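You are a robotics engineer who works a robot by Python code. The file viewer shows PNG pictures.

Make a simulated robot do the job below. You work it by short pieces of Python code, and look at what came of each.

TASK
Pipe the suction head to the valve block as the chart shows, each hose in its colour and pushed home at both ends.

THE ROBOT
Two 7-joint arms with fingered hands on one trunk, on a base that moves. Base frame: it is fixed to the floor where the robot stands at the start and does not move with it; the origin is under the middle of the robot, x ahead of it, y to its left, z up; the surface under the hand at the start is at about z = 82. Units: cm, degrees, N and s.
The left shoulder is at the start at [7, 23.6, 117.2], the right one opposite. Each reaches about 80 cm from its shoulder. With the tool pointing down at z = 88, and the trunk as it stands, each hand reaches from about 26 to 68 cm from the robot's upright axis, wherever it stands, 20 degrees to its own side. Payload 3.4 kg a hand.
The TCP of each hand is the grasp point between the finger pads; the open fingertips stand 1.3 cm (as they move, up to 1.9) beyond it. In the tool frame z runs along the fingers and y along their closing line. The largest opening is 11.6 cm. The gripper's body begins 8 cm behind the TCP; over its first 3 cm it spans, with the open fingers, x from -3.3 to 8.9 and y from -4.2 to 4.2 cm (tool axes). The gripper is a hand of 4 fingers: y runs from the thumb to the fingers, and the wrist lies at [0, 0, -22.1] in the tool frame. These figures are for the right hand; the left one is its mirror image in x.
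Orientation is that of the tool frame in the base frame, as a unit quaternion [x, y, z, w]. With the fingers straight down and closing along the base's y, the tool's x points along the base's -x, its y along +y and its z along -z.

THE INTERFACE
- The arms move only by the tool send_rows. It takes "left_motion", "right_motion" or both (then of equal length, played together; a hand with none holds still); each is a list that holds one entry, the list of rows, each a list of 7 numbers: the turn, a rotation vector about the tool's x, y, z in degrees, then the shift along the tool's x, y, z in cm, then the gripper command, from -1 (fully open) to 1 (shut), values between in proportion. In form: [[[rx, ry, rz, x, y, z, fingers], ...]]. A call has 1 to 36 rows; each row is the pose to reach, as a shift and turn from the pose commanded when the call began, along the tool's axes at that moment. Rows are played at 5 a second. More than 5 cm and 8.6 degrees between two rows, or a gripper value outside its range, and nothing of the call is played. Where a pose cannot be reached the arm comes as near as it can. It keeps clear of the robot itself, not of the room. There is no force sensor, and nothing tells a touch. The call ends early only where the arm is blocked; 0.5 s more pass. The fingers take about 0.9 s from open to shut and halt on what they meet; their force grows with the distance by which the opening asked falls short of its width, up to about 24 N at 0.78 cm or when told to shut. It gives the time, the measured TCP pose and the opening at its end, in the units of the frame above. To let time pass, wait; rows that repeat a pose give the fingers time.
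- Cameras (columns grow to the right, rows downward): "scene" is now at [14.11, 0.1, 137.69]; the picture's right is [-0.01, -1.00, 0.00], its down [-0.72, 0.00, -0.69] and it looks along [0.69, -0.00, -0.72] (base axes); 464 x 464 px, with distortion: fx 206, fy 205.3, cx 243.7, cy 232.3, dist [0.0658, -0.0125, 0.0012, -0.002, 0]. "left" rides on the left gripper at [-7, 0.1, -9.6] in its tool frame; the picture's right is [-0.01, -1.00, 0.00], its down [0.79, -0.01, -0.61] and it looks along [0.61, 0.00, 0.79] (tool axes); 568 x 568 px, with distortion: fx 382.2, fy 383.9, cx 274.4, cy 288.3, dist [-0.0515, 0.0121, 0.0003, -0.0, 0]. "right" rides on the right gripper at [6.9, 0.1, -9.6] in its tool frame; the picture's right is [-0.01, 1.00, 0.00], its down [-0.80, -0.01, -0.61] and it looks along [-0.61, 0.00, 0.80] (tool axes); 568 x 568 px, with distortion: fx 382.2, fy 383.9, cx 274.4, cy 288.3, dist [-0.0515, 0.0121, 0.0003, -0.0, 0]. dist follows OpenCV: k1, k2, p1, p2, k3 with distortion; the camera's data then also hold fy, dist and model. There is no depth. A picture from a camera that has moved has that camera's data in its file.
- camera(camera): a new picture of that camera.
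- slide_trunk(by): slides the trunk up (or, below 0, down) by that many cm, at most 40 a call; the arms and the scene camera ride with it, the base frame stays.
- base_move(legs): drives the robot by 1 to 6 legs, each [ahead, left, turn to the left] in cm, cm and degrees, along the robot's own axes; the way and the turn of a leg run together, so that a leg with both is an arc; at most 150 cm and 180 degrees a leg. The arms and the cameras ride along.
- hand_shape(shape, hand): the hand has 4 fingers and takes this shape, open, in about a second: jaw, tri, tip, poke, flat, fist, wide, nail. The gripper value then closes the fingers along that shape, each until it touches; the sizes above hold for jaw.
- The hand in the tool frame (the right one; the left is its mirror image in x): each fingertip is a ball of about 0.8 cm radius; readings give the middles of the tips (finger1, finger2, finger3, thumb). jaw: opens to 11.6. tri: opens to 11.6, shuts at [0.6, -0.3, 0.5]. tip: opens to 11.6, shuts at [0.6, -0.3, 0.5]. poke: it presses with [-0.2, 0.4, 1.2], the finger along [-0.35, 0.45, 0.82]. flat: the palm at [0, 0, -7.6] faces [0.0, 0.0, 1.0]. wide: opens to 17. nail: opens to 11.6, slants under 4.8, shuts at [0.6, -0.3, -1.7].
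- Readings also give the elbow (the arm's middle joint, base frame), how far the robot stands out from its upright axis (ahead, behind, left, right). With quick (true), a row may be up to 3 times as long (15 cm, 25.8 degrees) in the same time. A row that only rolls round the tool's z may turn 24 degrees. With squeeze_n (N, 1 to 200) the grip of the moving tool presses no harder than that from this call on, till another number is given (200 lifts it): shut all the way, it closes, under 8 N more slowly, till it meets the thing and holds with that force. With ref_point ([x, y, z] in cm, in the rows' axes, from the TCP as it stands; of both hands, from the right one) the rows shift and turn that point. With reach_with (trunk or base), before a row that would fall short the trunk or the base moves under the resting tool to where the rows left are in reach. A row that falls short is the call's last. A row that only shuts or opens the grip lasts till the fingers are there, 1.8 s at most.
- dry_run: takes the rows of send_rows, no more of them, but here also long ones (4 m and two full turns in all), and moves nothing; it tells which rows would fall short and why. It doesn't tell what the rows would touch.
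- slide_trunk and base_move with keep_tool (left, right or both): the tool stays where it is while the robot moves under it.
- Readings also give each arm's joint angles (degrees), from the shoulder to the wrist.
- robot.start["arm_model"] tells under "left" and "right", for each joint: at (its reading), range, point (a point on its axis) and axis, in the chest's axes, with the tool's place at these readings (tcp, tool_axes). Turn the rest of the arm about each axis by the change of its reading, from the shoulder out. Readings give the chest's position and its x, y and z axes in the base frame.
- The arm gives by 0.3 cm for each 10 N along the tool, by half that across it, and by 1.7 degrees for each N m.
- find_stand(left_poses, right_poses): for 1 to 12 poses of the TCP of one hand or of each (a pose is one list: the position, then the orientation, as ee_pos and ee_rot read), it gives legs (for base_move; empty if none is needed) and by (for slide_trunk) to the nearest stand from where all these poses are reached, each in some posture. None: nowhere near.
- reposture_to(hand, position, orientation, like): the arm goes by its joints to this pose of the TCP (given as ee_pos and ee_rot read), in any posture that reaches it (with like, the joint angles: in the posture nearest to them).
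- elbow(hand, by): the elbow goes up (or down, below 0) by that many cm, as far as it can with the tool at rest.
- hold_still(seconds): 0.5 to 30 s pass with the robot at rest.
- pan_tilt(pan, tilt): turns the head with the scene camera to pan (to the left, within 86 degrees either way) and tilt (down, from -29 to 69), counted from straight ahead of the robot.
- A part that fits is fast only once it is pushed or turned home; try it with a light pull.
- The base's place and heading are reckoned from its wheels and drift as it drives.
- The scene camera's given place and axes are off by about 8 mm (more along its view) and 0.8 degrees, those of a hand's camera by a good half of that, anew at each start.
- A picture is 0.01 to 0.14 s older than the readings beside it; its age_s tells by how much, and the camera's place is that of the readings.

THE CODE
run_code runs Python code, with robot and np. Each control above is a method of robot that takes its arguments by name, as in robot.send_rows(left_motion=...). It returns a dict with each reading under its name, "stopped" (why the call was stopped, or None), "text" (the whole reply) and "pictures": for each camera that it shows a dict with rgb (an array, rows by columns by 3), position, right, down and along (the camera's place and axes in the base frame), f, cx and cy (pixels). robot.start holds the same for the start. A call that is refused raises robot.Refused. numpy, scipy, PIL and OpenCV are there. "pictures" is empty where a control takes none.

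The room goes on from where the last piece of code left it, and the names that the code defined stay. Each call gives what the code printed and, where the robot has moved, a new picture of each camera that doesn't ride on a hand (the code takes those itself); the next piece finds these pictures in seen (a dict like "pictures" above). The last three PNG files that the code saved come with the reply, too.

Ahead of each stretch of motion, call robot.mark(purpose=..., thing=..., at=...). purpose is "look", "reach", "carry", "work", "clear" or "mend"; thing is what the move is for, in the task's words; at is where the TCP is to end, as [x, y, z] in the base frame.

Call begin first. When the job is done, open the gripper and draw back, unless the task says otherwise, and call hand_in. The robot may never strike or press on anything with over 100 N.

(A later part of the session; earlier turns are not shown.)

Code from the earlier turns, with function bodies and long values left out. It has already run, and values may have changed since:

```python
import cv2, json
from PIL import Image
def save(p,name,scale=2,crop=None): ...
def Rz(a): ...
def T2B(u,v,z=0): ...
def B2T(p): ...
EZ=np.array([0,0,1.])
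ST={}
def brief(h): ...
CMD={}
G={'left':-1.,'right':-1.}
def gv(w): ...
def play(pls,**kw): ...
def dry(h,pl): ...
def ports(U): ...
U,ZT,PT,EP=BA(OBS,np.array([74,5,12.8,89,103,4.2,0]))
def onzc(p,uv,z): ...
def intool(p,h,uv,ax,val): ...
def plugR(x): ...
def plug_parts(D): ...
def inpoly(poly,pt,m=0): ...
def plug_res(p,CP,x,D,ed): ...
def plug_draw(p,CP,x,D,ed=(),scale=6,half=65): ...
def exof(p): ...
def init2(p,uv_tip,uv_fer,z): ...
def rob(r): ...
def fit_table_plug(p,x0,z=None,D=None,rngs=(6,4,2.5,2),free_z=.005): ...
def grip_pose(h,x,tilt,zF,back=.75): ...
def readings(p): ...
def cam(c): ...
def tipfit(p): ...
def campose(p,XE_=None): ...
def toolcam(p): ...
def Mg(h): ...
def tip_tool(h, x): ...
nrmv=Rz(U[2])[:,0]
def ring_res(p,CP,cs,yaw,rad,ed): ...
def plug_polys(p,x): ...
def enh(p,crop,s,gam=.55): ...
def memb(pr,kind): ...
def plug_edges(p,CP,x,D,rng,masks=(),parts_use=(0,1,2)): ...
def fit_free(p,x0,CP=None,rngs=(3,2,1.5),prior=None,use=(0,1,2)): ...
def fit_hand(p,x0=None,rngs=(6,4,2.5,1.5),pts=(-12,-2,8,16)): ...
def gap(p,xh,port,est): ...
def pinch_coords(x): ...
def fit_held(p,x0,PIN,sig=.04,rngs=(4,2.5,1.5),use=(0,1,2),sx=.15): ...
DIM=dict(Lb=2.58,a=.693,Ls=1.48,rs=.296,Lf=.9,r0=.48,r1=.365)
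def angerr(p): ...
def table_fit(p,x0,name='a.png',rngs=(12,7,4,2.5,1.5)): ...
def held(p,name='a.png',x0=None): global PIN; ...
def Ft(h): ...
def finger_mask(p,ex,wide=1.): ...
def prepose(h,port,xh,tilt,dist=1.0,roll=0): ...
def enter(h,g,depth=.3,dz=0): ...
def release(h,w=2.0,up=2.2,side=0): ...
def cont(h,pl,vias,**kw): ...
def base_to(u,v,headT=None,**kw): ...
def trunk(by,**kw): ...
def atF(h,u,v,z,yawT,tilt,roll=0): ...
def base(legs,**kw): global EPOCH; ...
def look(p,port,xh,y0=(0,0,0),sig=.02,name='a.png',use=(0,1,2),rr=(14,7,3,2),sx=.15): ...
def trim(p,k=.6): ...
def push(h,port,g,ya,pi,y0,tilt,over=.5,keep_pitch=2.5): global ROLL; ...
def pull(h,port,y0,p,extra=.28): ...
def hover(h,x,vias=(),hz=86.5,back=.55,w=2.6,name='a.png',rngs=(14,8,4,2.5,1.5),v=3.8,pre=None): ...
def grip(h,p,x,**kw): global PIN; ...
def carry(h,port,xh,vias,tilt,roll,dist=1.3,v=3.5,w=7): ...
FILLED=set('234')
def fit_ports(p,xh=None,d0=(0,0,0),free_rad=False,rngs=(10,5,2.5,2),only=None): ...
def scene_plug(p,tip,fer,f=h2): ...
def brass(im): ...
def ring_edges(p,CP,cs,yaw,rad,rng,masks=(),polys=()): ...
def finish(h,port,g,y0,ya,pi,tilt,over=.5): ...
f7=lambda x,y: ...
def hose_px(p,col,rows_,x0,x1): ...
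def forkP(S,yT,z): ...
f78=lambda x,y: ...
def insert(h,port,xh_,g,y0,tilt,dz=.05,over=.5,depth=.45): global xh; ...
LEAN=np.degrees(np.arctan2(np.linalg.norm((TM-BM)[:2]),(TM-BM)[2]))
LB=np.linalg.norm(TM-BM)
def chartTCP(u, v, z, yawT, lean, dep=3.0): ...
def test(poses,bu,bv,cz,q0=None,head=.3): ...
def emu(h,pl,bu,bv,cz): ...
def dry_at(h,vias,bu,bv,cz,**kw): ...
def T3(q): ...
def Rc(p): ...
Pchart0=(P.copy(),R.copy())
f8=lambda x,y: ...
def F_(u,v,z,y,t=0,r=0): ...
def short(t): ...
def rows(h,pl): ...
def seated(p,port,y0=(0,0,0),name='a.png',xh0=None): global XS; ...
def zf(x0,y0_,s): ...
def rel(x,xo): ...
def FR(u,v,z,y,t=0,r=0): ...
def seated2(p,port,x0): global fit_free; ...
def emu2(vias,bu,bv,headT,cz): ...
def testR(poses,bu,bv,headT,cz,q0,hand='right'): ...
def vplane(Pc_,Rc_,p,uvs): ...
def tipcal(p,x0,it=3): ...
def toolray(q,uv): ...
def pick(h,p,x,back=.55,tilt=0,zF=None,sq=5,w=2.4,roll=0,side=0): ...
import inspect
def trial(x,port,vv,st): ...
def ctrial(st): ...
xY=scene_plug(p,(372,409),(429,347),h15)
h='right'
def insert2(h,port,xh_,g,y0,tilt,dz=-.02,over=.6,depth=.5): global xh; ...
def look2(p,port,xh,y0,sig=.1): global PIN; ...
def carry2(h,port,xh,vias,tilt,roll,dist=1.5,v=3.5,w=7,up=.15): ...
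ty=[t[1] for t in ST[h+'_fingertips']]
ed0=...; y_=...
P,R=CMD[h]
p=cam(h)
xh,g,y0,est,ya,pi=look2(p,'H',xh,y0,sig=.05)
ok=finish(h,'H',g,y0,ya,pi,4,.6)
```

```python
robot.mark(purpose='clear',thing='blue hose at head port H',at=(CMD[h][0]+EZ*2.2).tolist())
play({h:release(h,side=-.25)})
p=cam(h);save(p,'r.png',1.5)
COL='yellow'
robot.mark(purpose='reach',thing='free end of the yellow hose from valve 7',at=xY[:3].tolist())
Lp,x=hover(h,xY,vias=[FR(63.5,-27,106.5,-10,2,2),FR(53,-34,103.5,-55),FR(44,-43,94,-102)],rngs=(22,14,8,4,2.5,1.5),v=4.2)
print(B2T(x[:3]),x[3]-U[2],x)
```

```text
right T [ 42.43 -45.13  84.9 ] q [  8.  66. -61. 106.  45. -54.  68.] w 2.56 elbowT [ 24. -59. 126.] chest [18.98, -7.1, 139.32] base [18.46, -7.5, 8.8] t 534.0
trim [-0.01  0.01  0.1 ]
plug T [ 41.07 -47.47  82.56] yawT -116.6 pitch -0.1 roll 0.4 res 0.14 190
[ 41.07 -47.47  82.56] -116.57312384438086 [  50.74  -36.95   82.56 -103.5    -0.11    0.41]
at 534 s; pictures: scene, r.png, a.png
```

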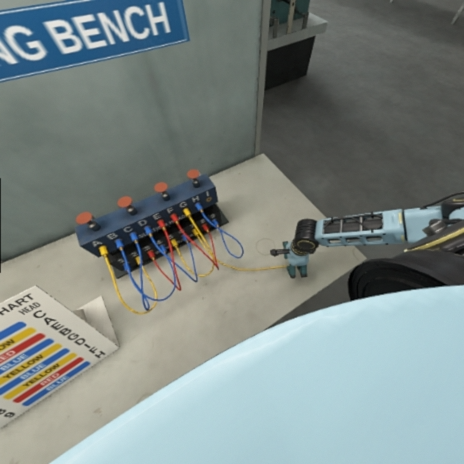

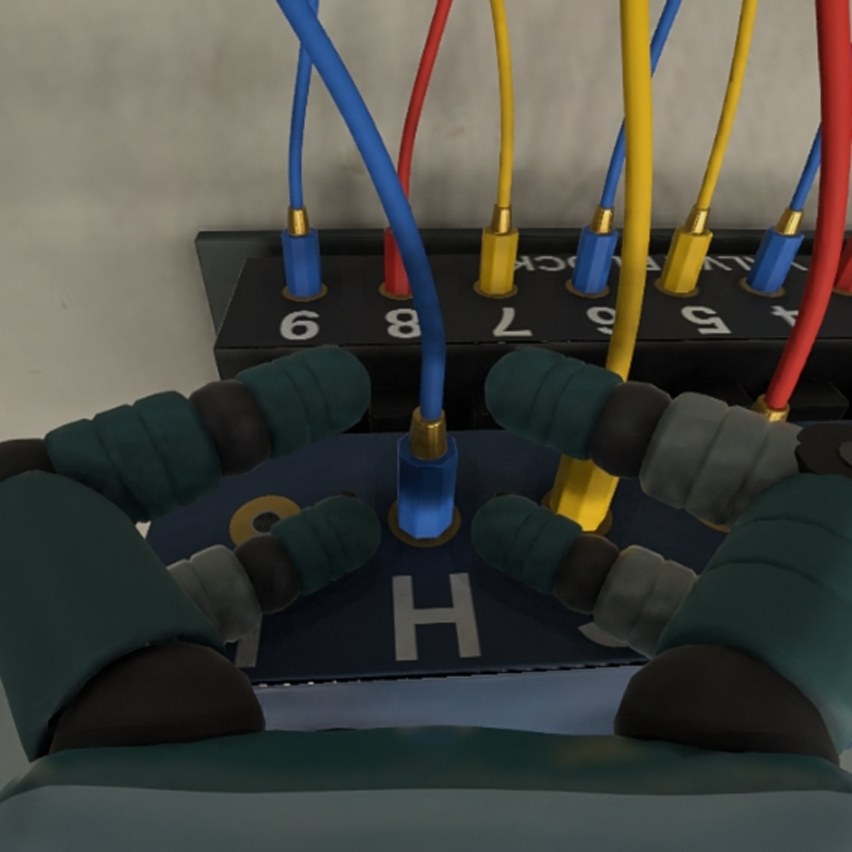

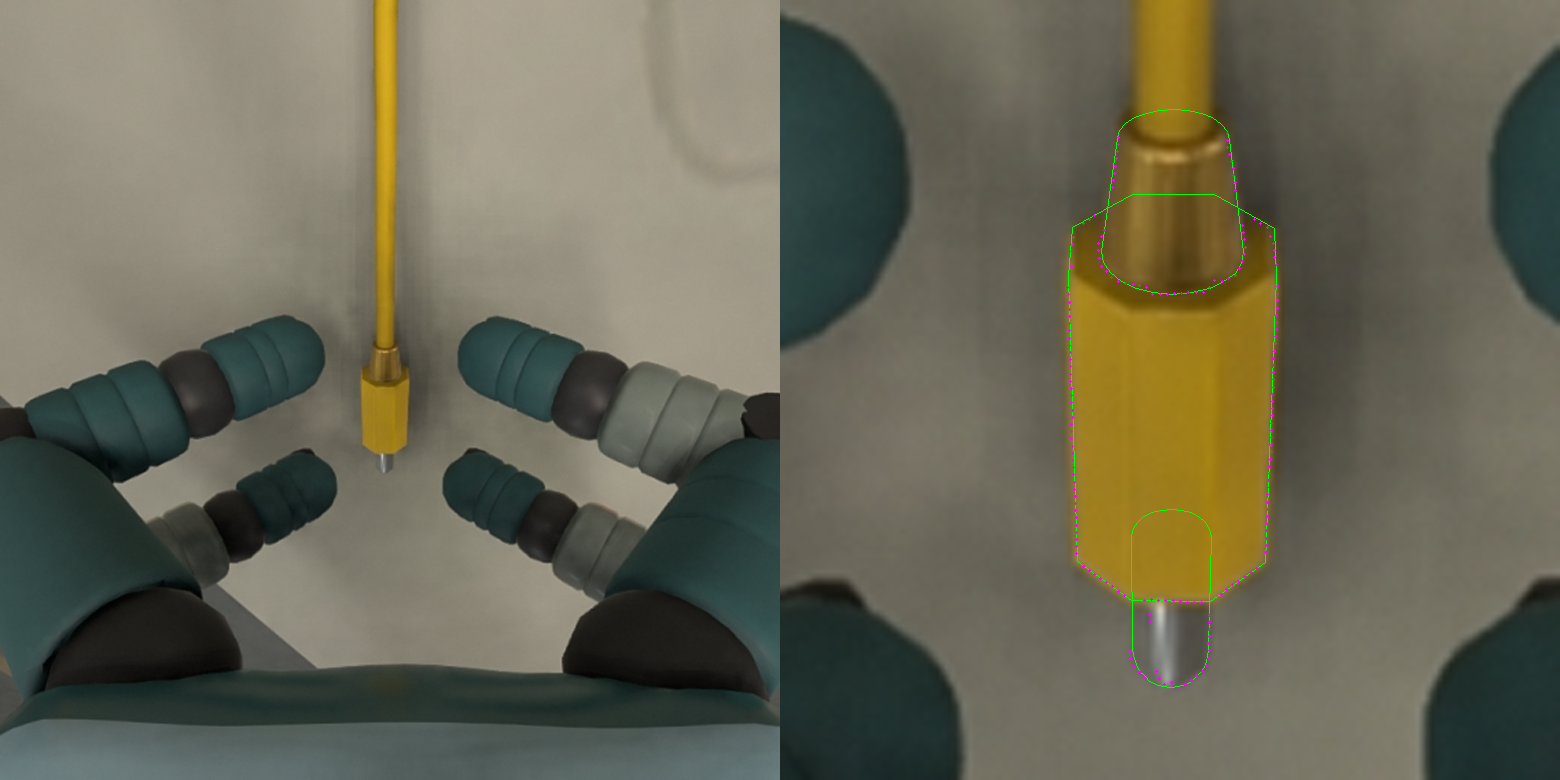

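```python
xh=grip(h,Lp,x,zF=82.72)
print(ST['right_fingertips'])
```

```text
grip lag [ 0.12 -0.05  0.13] tips [1.02, 1.42, -1.38, -0.87] free [ 0.53 -0.01 -0.22 -0.44 -0.87  0.91] held [ 0.74 -0.   -0.4  -0.64  0.52  0.93] 177 0.26
[[1.76, 1.02, -1.78], [-1.87, 1.42, -1.86], [-1.91, -1.38, -1.81], [1.94, -0.87, -1.83]]
at 536 s; pictures: scene, b.png
```

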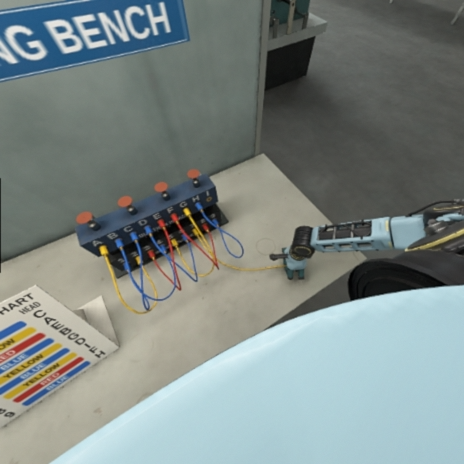

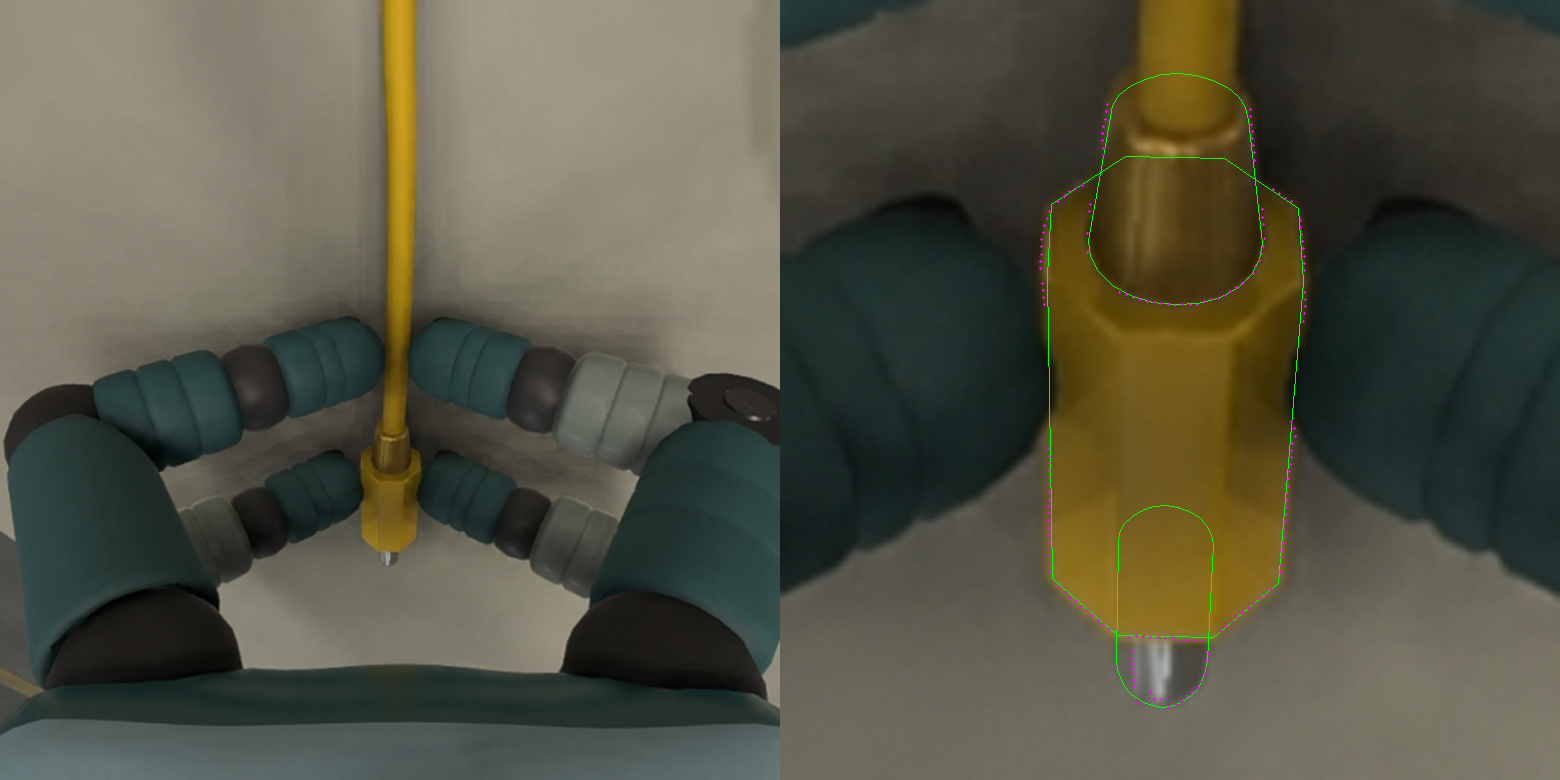

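```python
robot.mark(purpose='carry',thing='yellow plug to head port I',at=(ports(U)['I']-nrmv*6).tolist())
vI=[FR(41.3,-45,87.5,-113),FR(42,-38,94,-100),FR(49,-32,102.5,-68),FR(59,-30,106.5,-26)]
p,(xh,g,y0,est,ya,pi)=carry2(h,'I',xh,vI,4,4,dist=1.4,up=.3)
```

```text
right T [ 65.79 -29.15 100.33] q [ 52.  35. -68.  88.  60. -82. -46.] w 0.28 elbowT [ 40. -50. 125.] chest [19.08, -7.04, 139.3] base [18.46, -7.5, 8.8] t 541.4
[[1.98, 0.98, -1.72], [-1.88, 1.22, -1.82], [-1.88, -1.26, -1.8], [1.95, -0.72, -1.76]]
plug [ 0.64  0.01 -0.38 -2.51  1.19  2.72] 0.39 105 pin [-0.63 -0.04  0.39] | port [ 71.94 -29.21 101.83] 0.07 49 | GAP [ 1.27  0.19 -0.28] yaw -2.2 pitch 4.9 lag [ 0.06  0.12 -0.04]
tips [0.98, 1.22, -1.26, -0.72] 2.48
plug [ 0.32 -0.01 -0.09 -2.01 -3.07  1.08] 0.15 105 pin [-0.33 -0.    0.07] | port [ 71.94 -29.21 101.83] 0.07 49 | GAP [ 1.6   0.2  -0.36] yaw -1.4 pitch 0.7 lag [ 0.06  0.12 -0.04]
at 542 s; pictures: scene, b.png, a.png
```

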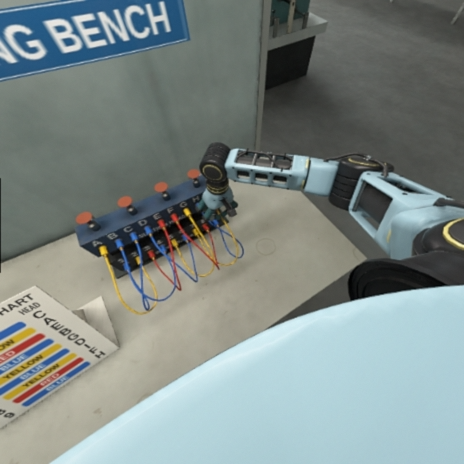

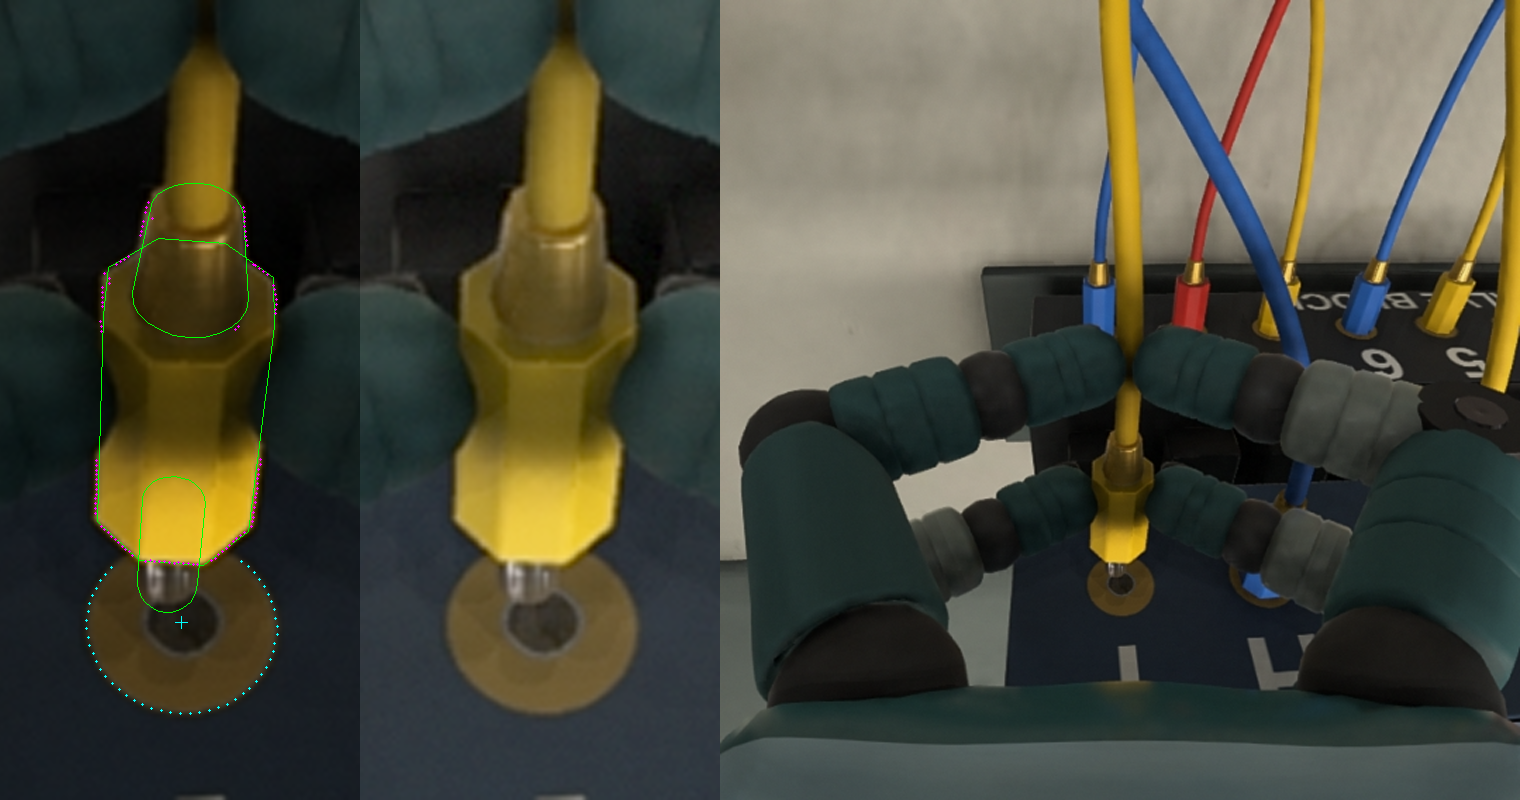

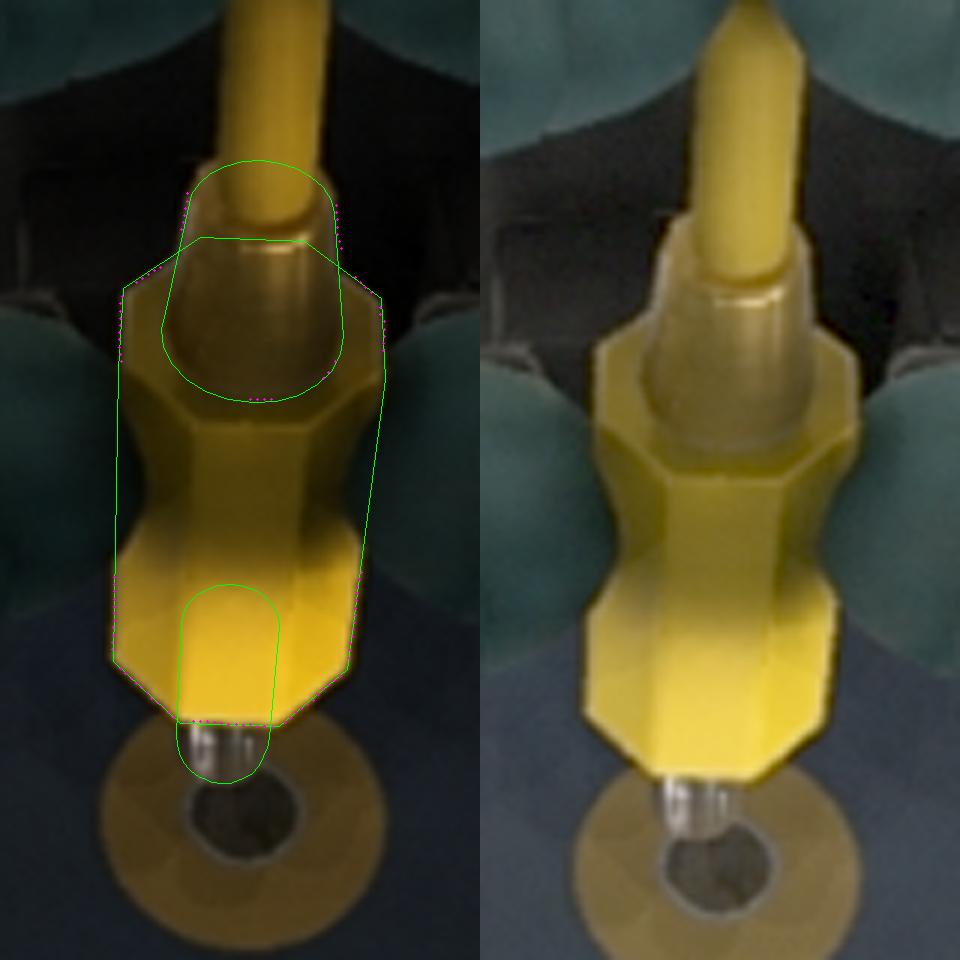

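```python
robot.mark(purpose='work',thing='yellow plug into port I',at=(CMD[h][0]+T2B(2.4,.19,-.2)).tolist())
P,R=CMD[h]
play({h:[(P+T2B(.62*k,.17*f,0),R,G[h]) for k,f in ((.35,.6),(.8,1),(1,1))]})
p=cam(h);ty=[t[1] for t in ST[h+'_fingertips']];print(ty)
for z0 in (-.48,-.36,-.24):
  for use in ((0,2),(0,1,2)):
    xf,ed,e=fit_free(p,np.array([.32+(-.09-z0)*1.15,0,z0,-2.2,-1.5,1]),toolcam(p),(4,2.5,1.5),lambda y:np.r_[(y[2]-z0)/.01],use)
    est,y_,red,e2=fit_ports(p,xf,y0,rngs=(8,4,2));gg,ya,pi=gap(p,xf,'I',est);print(xf,round(e,2),len(ed),'GAP',B2T(gg),round(ya,1),round(pi,1),B2T(est['I']))
    if z0==-.36: xh=xf;g=gg;ed0=ed
y0=y_[:3];PIN=pinch_coords(xh);print('lag',B2T(readings(p)[0]-CMD[h][0]))
Image.fromarray(np.hstack([plug_draw(p,toolcam(p),xh,DIM,ed0,6,80)[:,240:-240],enh(p,(245,280,325,440),6,.6)])).save('a.png')
```

```text
[0.98, 1.22, -1.26, -0.72]
[ 0.75  0.01 -0.48 -2.74  2.8   3.21] 0.41 106 GAP [ 0.65 -0.02 -0.22] -2.6 6.4 [ 72.03 -29.23 101.81]
[ 0.75  0.03 -0.47 -2.19  0.06  3.93] 0.43 129 GAP [ 0.63 -0.07 -0.1 ] -1.8 3.8 [ 72.02 -29.23 101.81]
[ 0.62  0.   -0.36 -2.44  0.68  2.68] 0.35 111 GAP [ 0.78 -0.02 -0.24] -2.1 4.4 [ 72.03 -29.23 101.81]
[ 0.61  0.01 -0.35 -1.83 -0.58  3.92] 0.39 131 GAP [ 0.78 -0.06 -0.19] -1.4 3.1 [ 72.03 -29.23 101.81]
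[ 0.49 -0.   -0.24 -2.17 -0.94  1.8 ] 0.29 112 GAP [ 0.91 -0.02 -0.28] -1.8 2.8 [ 72.03 -29.23 101.81]
[ 0.48 -0.   -0.24 -1.91 -1.59  2.28] 0.31 130 GAP [ 0.91 -0.04 -0.25] -1.4 2.1 [ 72.03 -29.23 101.81]
lag [-0.03  0.06 -0.09]
at 542 s; pictures: scene, a.png
```

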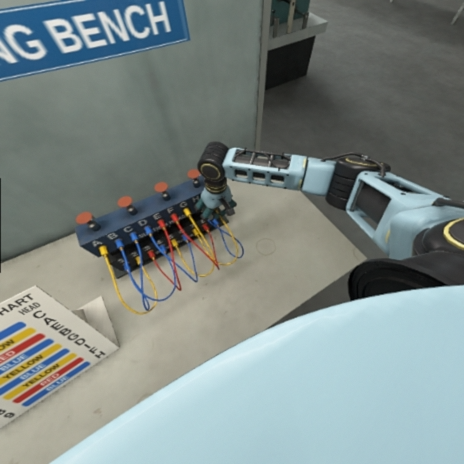

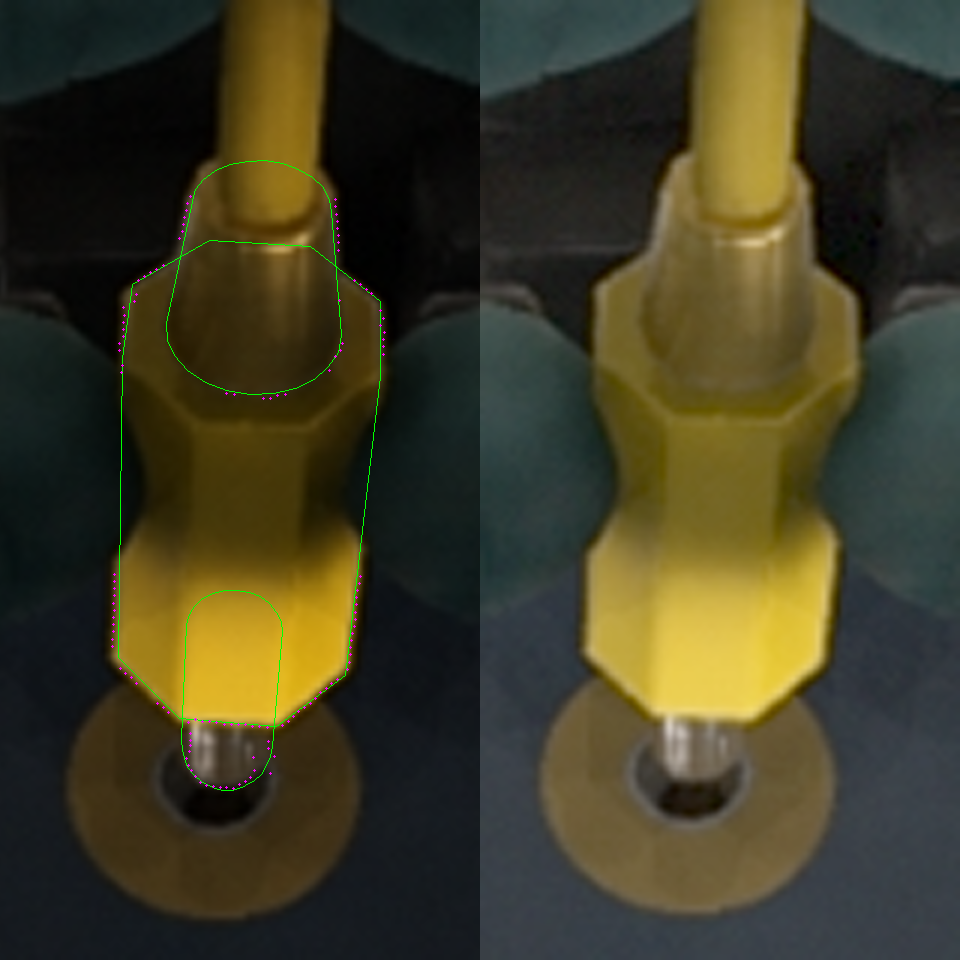

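```python
P,R=CMD[h]
play({h:[(P+T2B(a,b,z),R,G[h]) for a,b,z in ((.2,-.04,-.02),(.48,-.05,-.07),(.8,-.05,-.14),(1.05,-.05,-.18),(1.2,-.05,-.2))]})
p=cam(h);xh,g,y0,est,ya,pi=look2(p,'I',xh,y0,sig=.02)
```

```text
tips [0.98, 1.22, -1.26, -0.72] 2.48
plug [ 0.59  0.01 -0.34 -2.03  3.87  3.  ] 0.34 105 pin [-0.57 -0.03  0.38] | port [ 72.06 -29.23 101.81] 0.08 41 | GAP [-0.34  0.01 -0.2 ] yaw -1.8 pitch 7.8 lag [-0.03  0.06 -0.09]
at 544 s; pictures: scene, a.png
```

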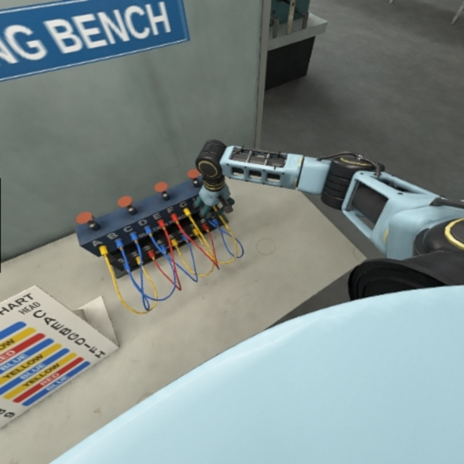

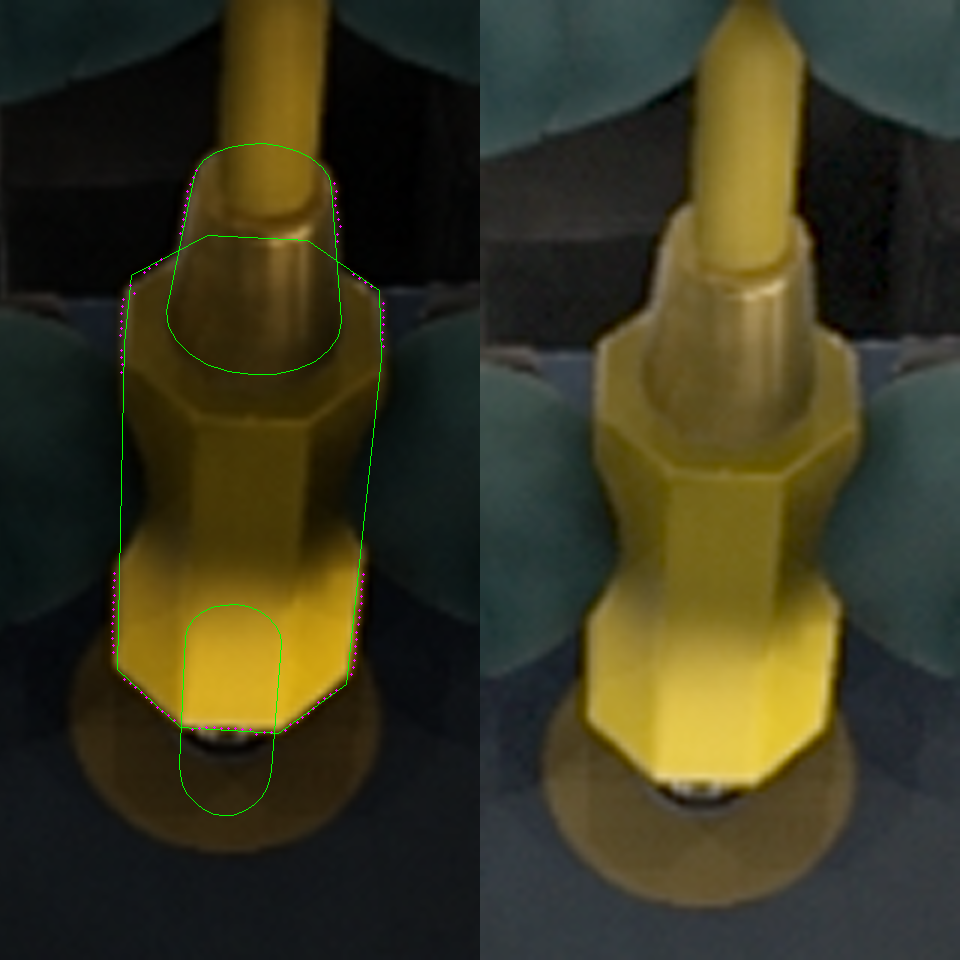

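```python
xh[4]=1.0
ok=finish(h,'I',g,y0,ya,4.5,4,.6);print(ok,ST['right_fingertips'])
```

```text
DEPTH 1.20 side -0.02 12 plug [ 0.6   0.04 -0.2  -1.86 14.83  4.53] 105 yaw -2.4 pitch 18.9 lag [-0.65  0.16 -0.04]
DEPTH 1.10 side -0.03 10 plug [ 0.65  0.04 -0.19 -1.84 15.02  4.46] 104 yaw -2.4 pitch 19.0 lag [ 0.13  0.07 -0.02]
DONE I
True [[1.91, 0.81, -1.75], [-1.91, 1.21, -1.84], [-1.9, -1.14, -1.98], [1.9, -0.62, -1.83]]
at 547 s; pictures: scene, b.png, c.png
```

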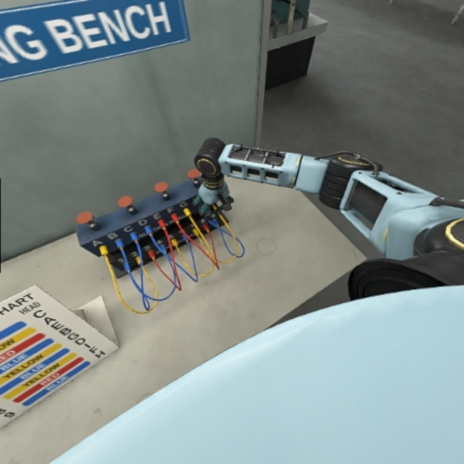

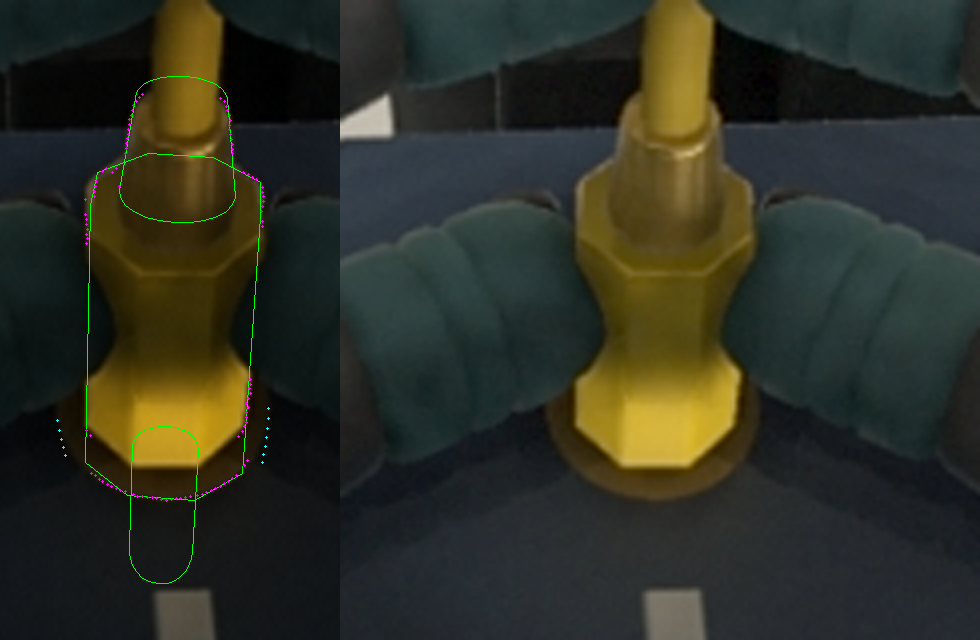

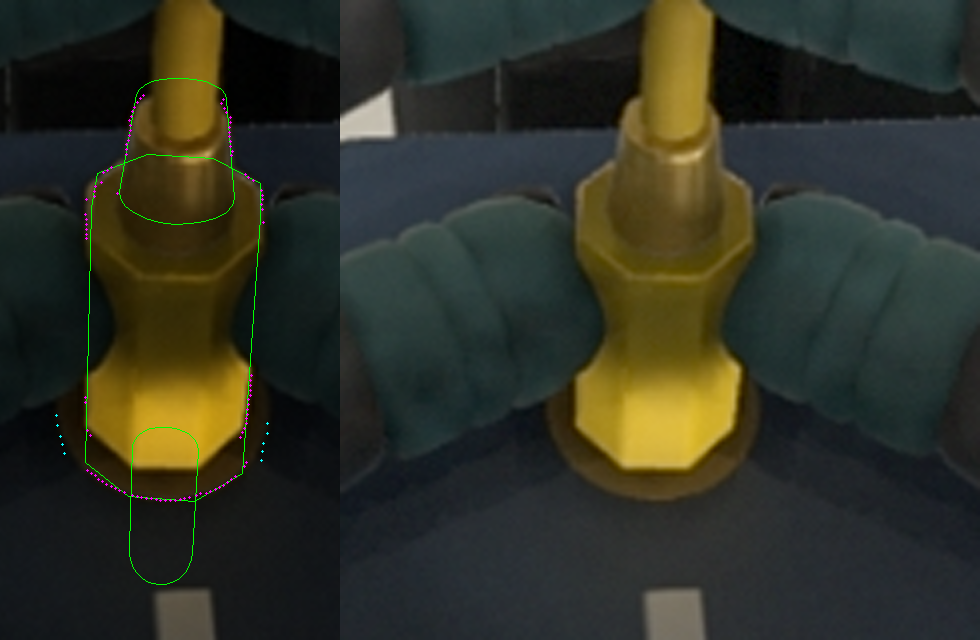

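```python
p=cam(h)
try: print(seated2(p,'I',np.array([.6,0,-.36,-2,-2.5,2])))
except Exception as e: print('err',e)
print(FILLED)
```

```text
DEPTH 1.09 side -0.08 32 plug [ 0.62  0.07 -0.37  0.01 -2.38  4.28] 53 yaw 0.7 pitch 1.8 lag [ 0.13  0.07 -0.02]
(np.float64(1.0891084299527187), array([ 0.62,  0.07, -0.37,  0.01, -2.38,  4.28]), array([-0.12,  0.16,  0.01]))
{'E', '3', 'A', 'G', '2', '9', '8', 'F', 'I', '4', 'B', 'D', 'H', '5', '6', '1', 'C', '7'}
at 547 s; pictures: a.png
```

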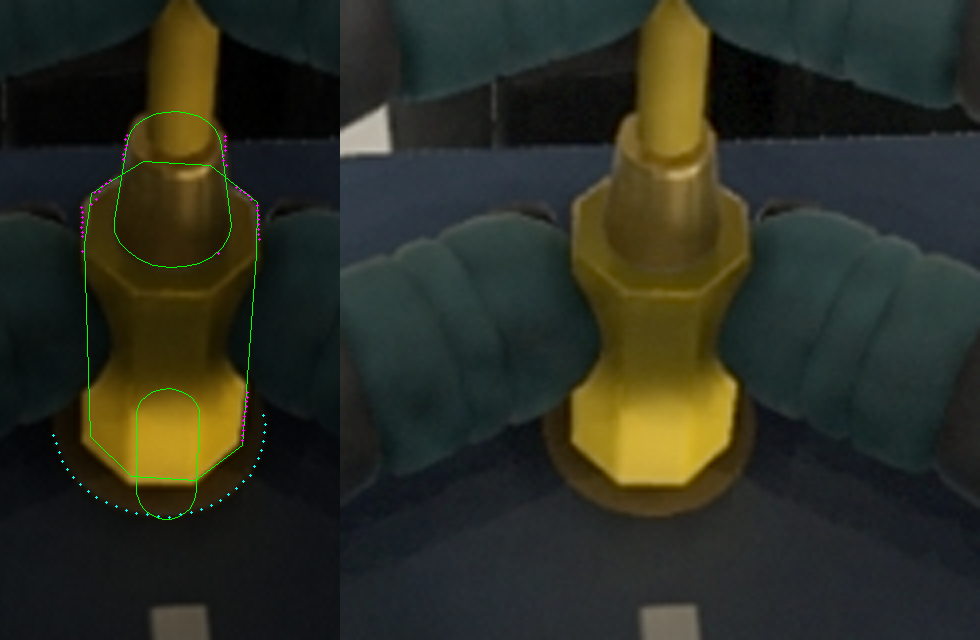

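```python
h='right'
pl=cont(h,release(h,side=-.25),[FR(64,-32,107,0,7,2),FR(56,-44,108,18,15,0),FR(50,-57,105,48,28,0)],v=4,w=7,g=gv(8),gspan=(.25,.9))
t=dry(h,pl);print(short(t),len(pl))
if t.startswith('every'):
    robot.mark(purpose='clear',thing='yellow hose at head port I',at=pl[-1][0].tolist())
    play({h:pl});brief(h)
    pR=cam('right');save(pR,'r.png',2)
    Sx=cam('scene');Image.fromarray(enh(Sx,(0,150,290,440),4,.8)).save('s.png')
```

```text
ok 17
right T [ 49.64 -57.69 102.64] q [  40.  101.  -79.  104.  125.  -37. -164.] w 7.77 elbowT [ 19. -62. 141.] chest [18.94, -7.19, 139.28] base [18.46, -7.5, 8.8] t 550.6
at 551 s; pictures: scene, r.png, s.png
```

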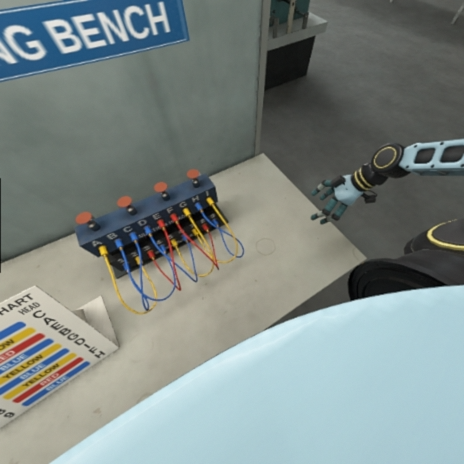

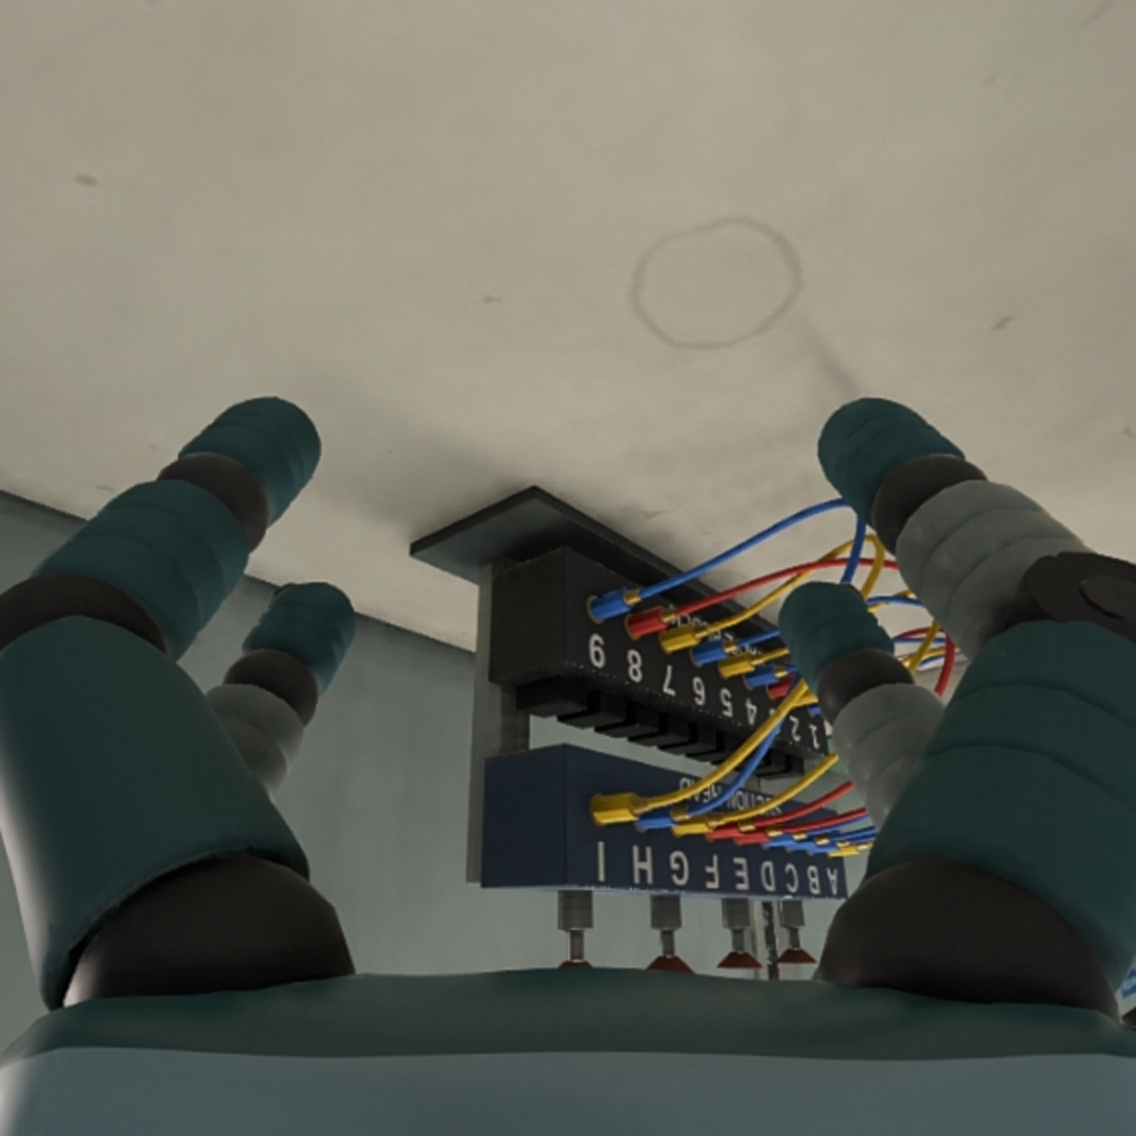

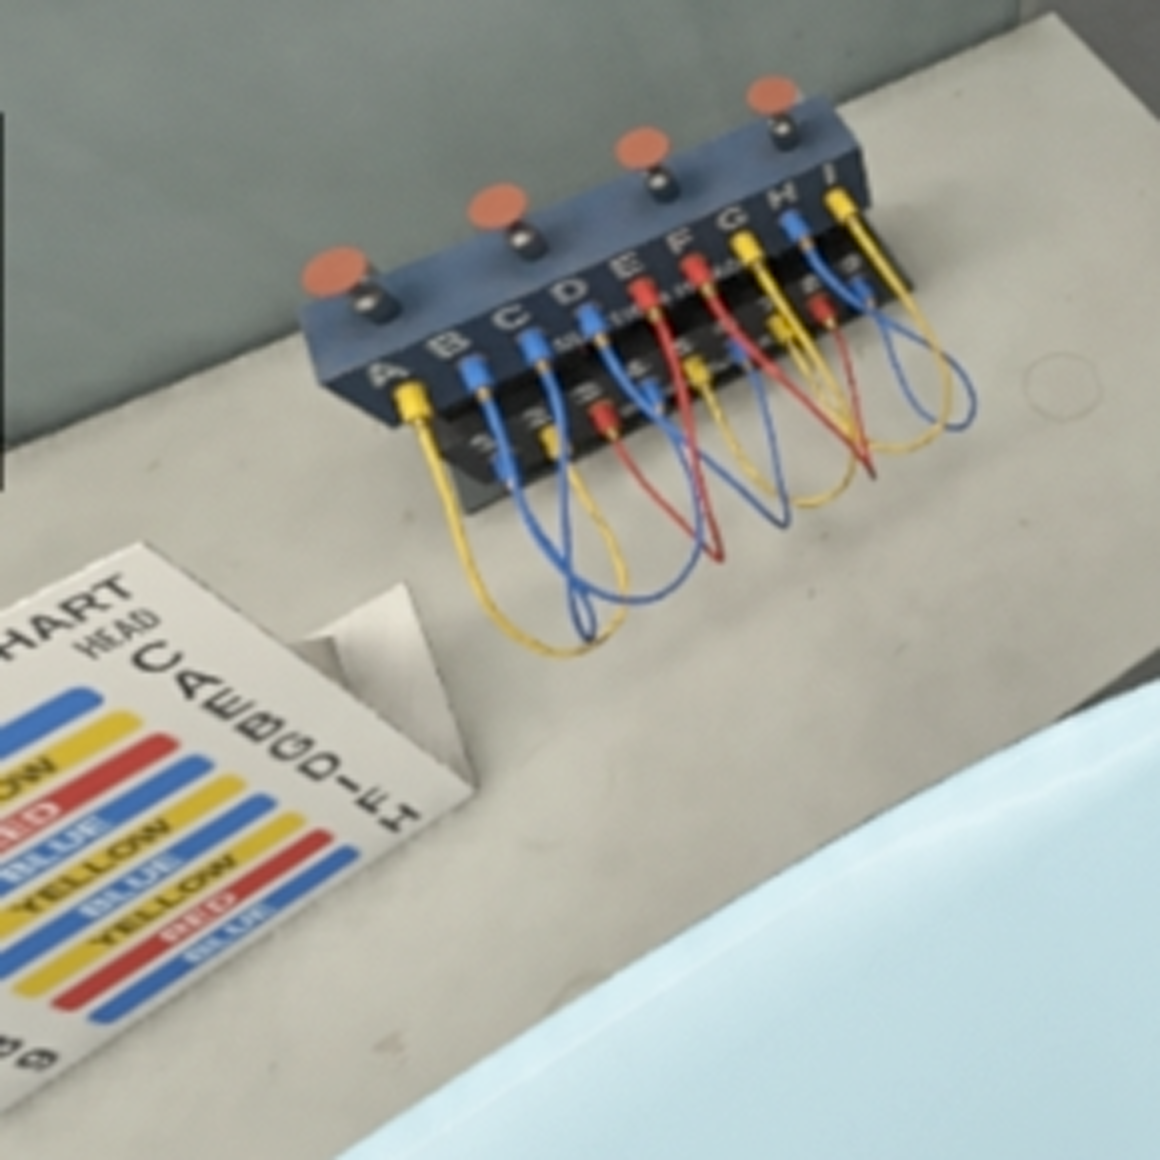

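```python
f4=lambda x,y:((x+.5)/4-.5,150+(y+.5)/4-.5)
for nm,px in dict(rearR=(403,583),frontR=(474,792),bottomEdge=(5,1108),gus_rear=(330,637),gus_base=(345,680),rearEdge=(300,642)).items():
    print(nm,B2T(onzc(Sx,f4(*px),82.25)))
print('topR',B2T(onzc(Sx,f4(140,541),82.25+LB*np.cos(np.radians(LEAN)))))
# loop fronts for assumed heights
ap=dict(A2=(560,655),C1=(588,640),B4=(640,602),E3=(718,558),D6=(785,526),G5=(815,504),F8=(873,477),I7=(900,451),H9=(958,428))
for k,px in ap.items(): print(k,[B2T(onzc(Sx,f4(*px),z))[:2].round(1) for z in (84,87,90)])
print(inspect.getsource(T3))
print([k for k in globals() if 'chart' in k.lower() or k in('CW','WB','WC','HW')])
```

```text
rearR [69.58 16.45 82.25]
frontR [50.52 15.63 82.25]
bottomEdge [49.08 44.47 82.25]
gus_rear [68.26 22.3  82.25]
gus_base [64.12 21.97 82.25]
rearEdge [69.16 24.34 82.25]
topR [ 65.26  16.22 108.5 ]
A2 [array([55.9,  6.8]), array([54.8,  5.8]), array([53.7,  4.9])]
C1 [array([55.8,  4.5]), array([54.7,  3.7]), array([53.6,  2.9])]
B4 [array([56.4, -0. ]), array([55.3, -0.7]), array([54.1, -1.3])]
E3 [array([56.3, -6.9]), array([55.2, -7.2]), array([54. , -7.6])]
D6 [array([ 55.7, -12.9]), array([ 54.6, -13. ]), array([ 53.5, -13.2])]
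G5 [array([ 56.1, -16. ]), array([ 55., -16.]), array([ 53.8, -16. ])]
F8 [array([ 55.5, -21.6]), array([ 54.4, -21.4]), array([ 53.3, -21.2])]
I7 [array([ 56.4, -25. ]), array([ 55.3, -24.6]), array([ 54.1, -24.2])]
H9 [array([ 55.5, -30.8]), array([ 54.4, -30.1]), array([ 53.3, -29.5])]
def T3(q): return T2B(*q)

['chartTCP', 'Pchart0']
at 551 s; pictures: none, as the robot has not moved
```

```python
pL=cam('left');save(pL,'l.png',2)
S0=robot.start['pictures']['scene'];print(S0.keys())
Image.fromarray(cv2.resize(S0['rgb'],None,fx=3,fy=3,interpolation=cv2.INTER_CUBIC)).save('s.png')
print(Pchart0,U)
```

```text
dict_keys(['position', 'right', 'down', 'along', 'f', 'cx', 'cy', 'fy', 'dist', 'model', 'age_s', 'rgb'])
(array([ 62.91,  -9.56, 105.72]), array([[-0.55,  0.72, -0.41],
       [ 0.83,  0.48, -0.27],
       [-0.  , -0.49, -0.87]])) [ 73.08   4.23  13.07  88.85 101.8    4.25   0.  ]
at 551 s; pictures: l.png, s.png
```

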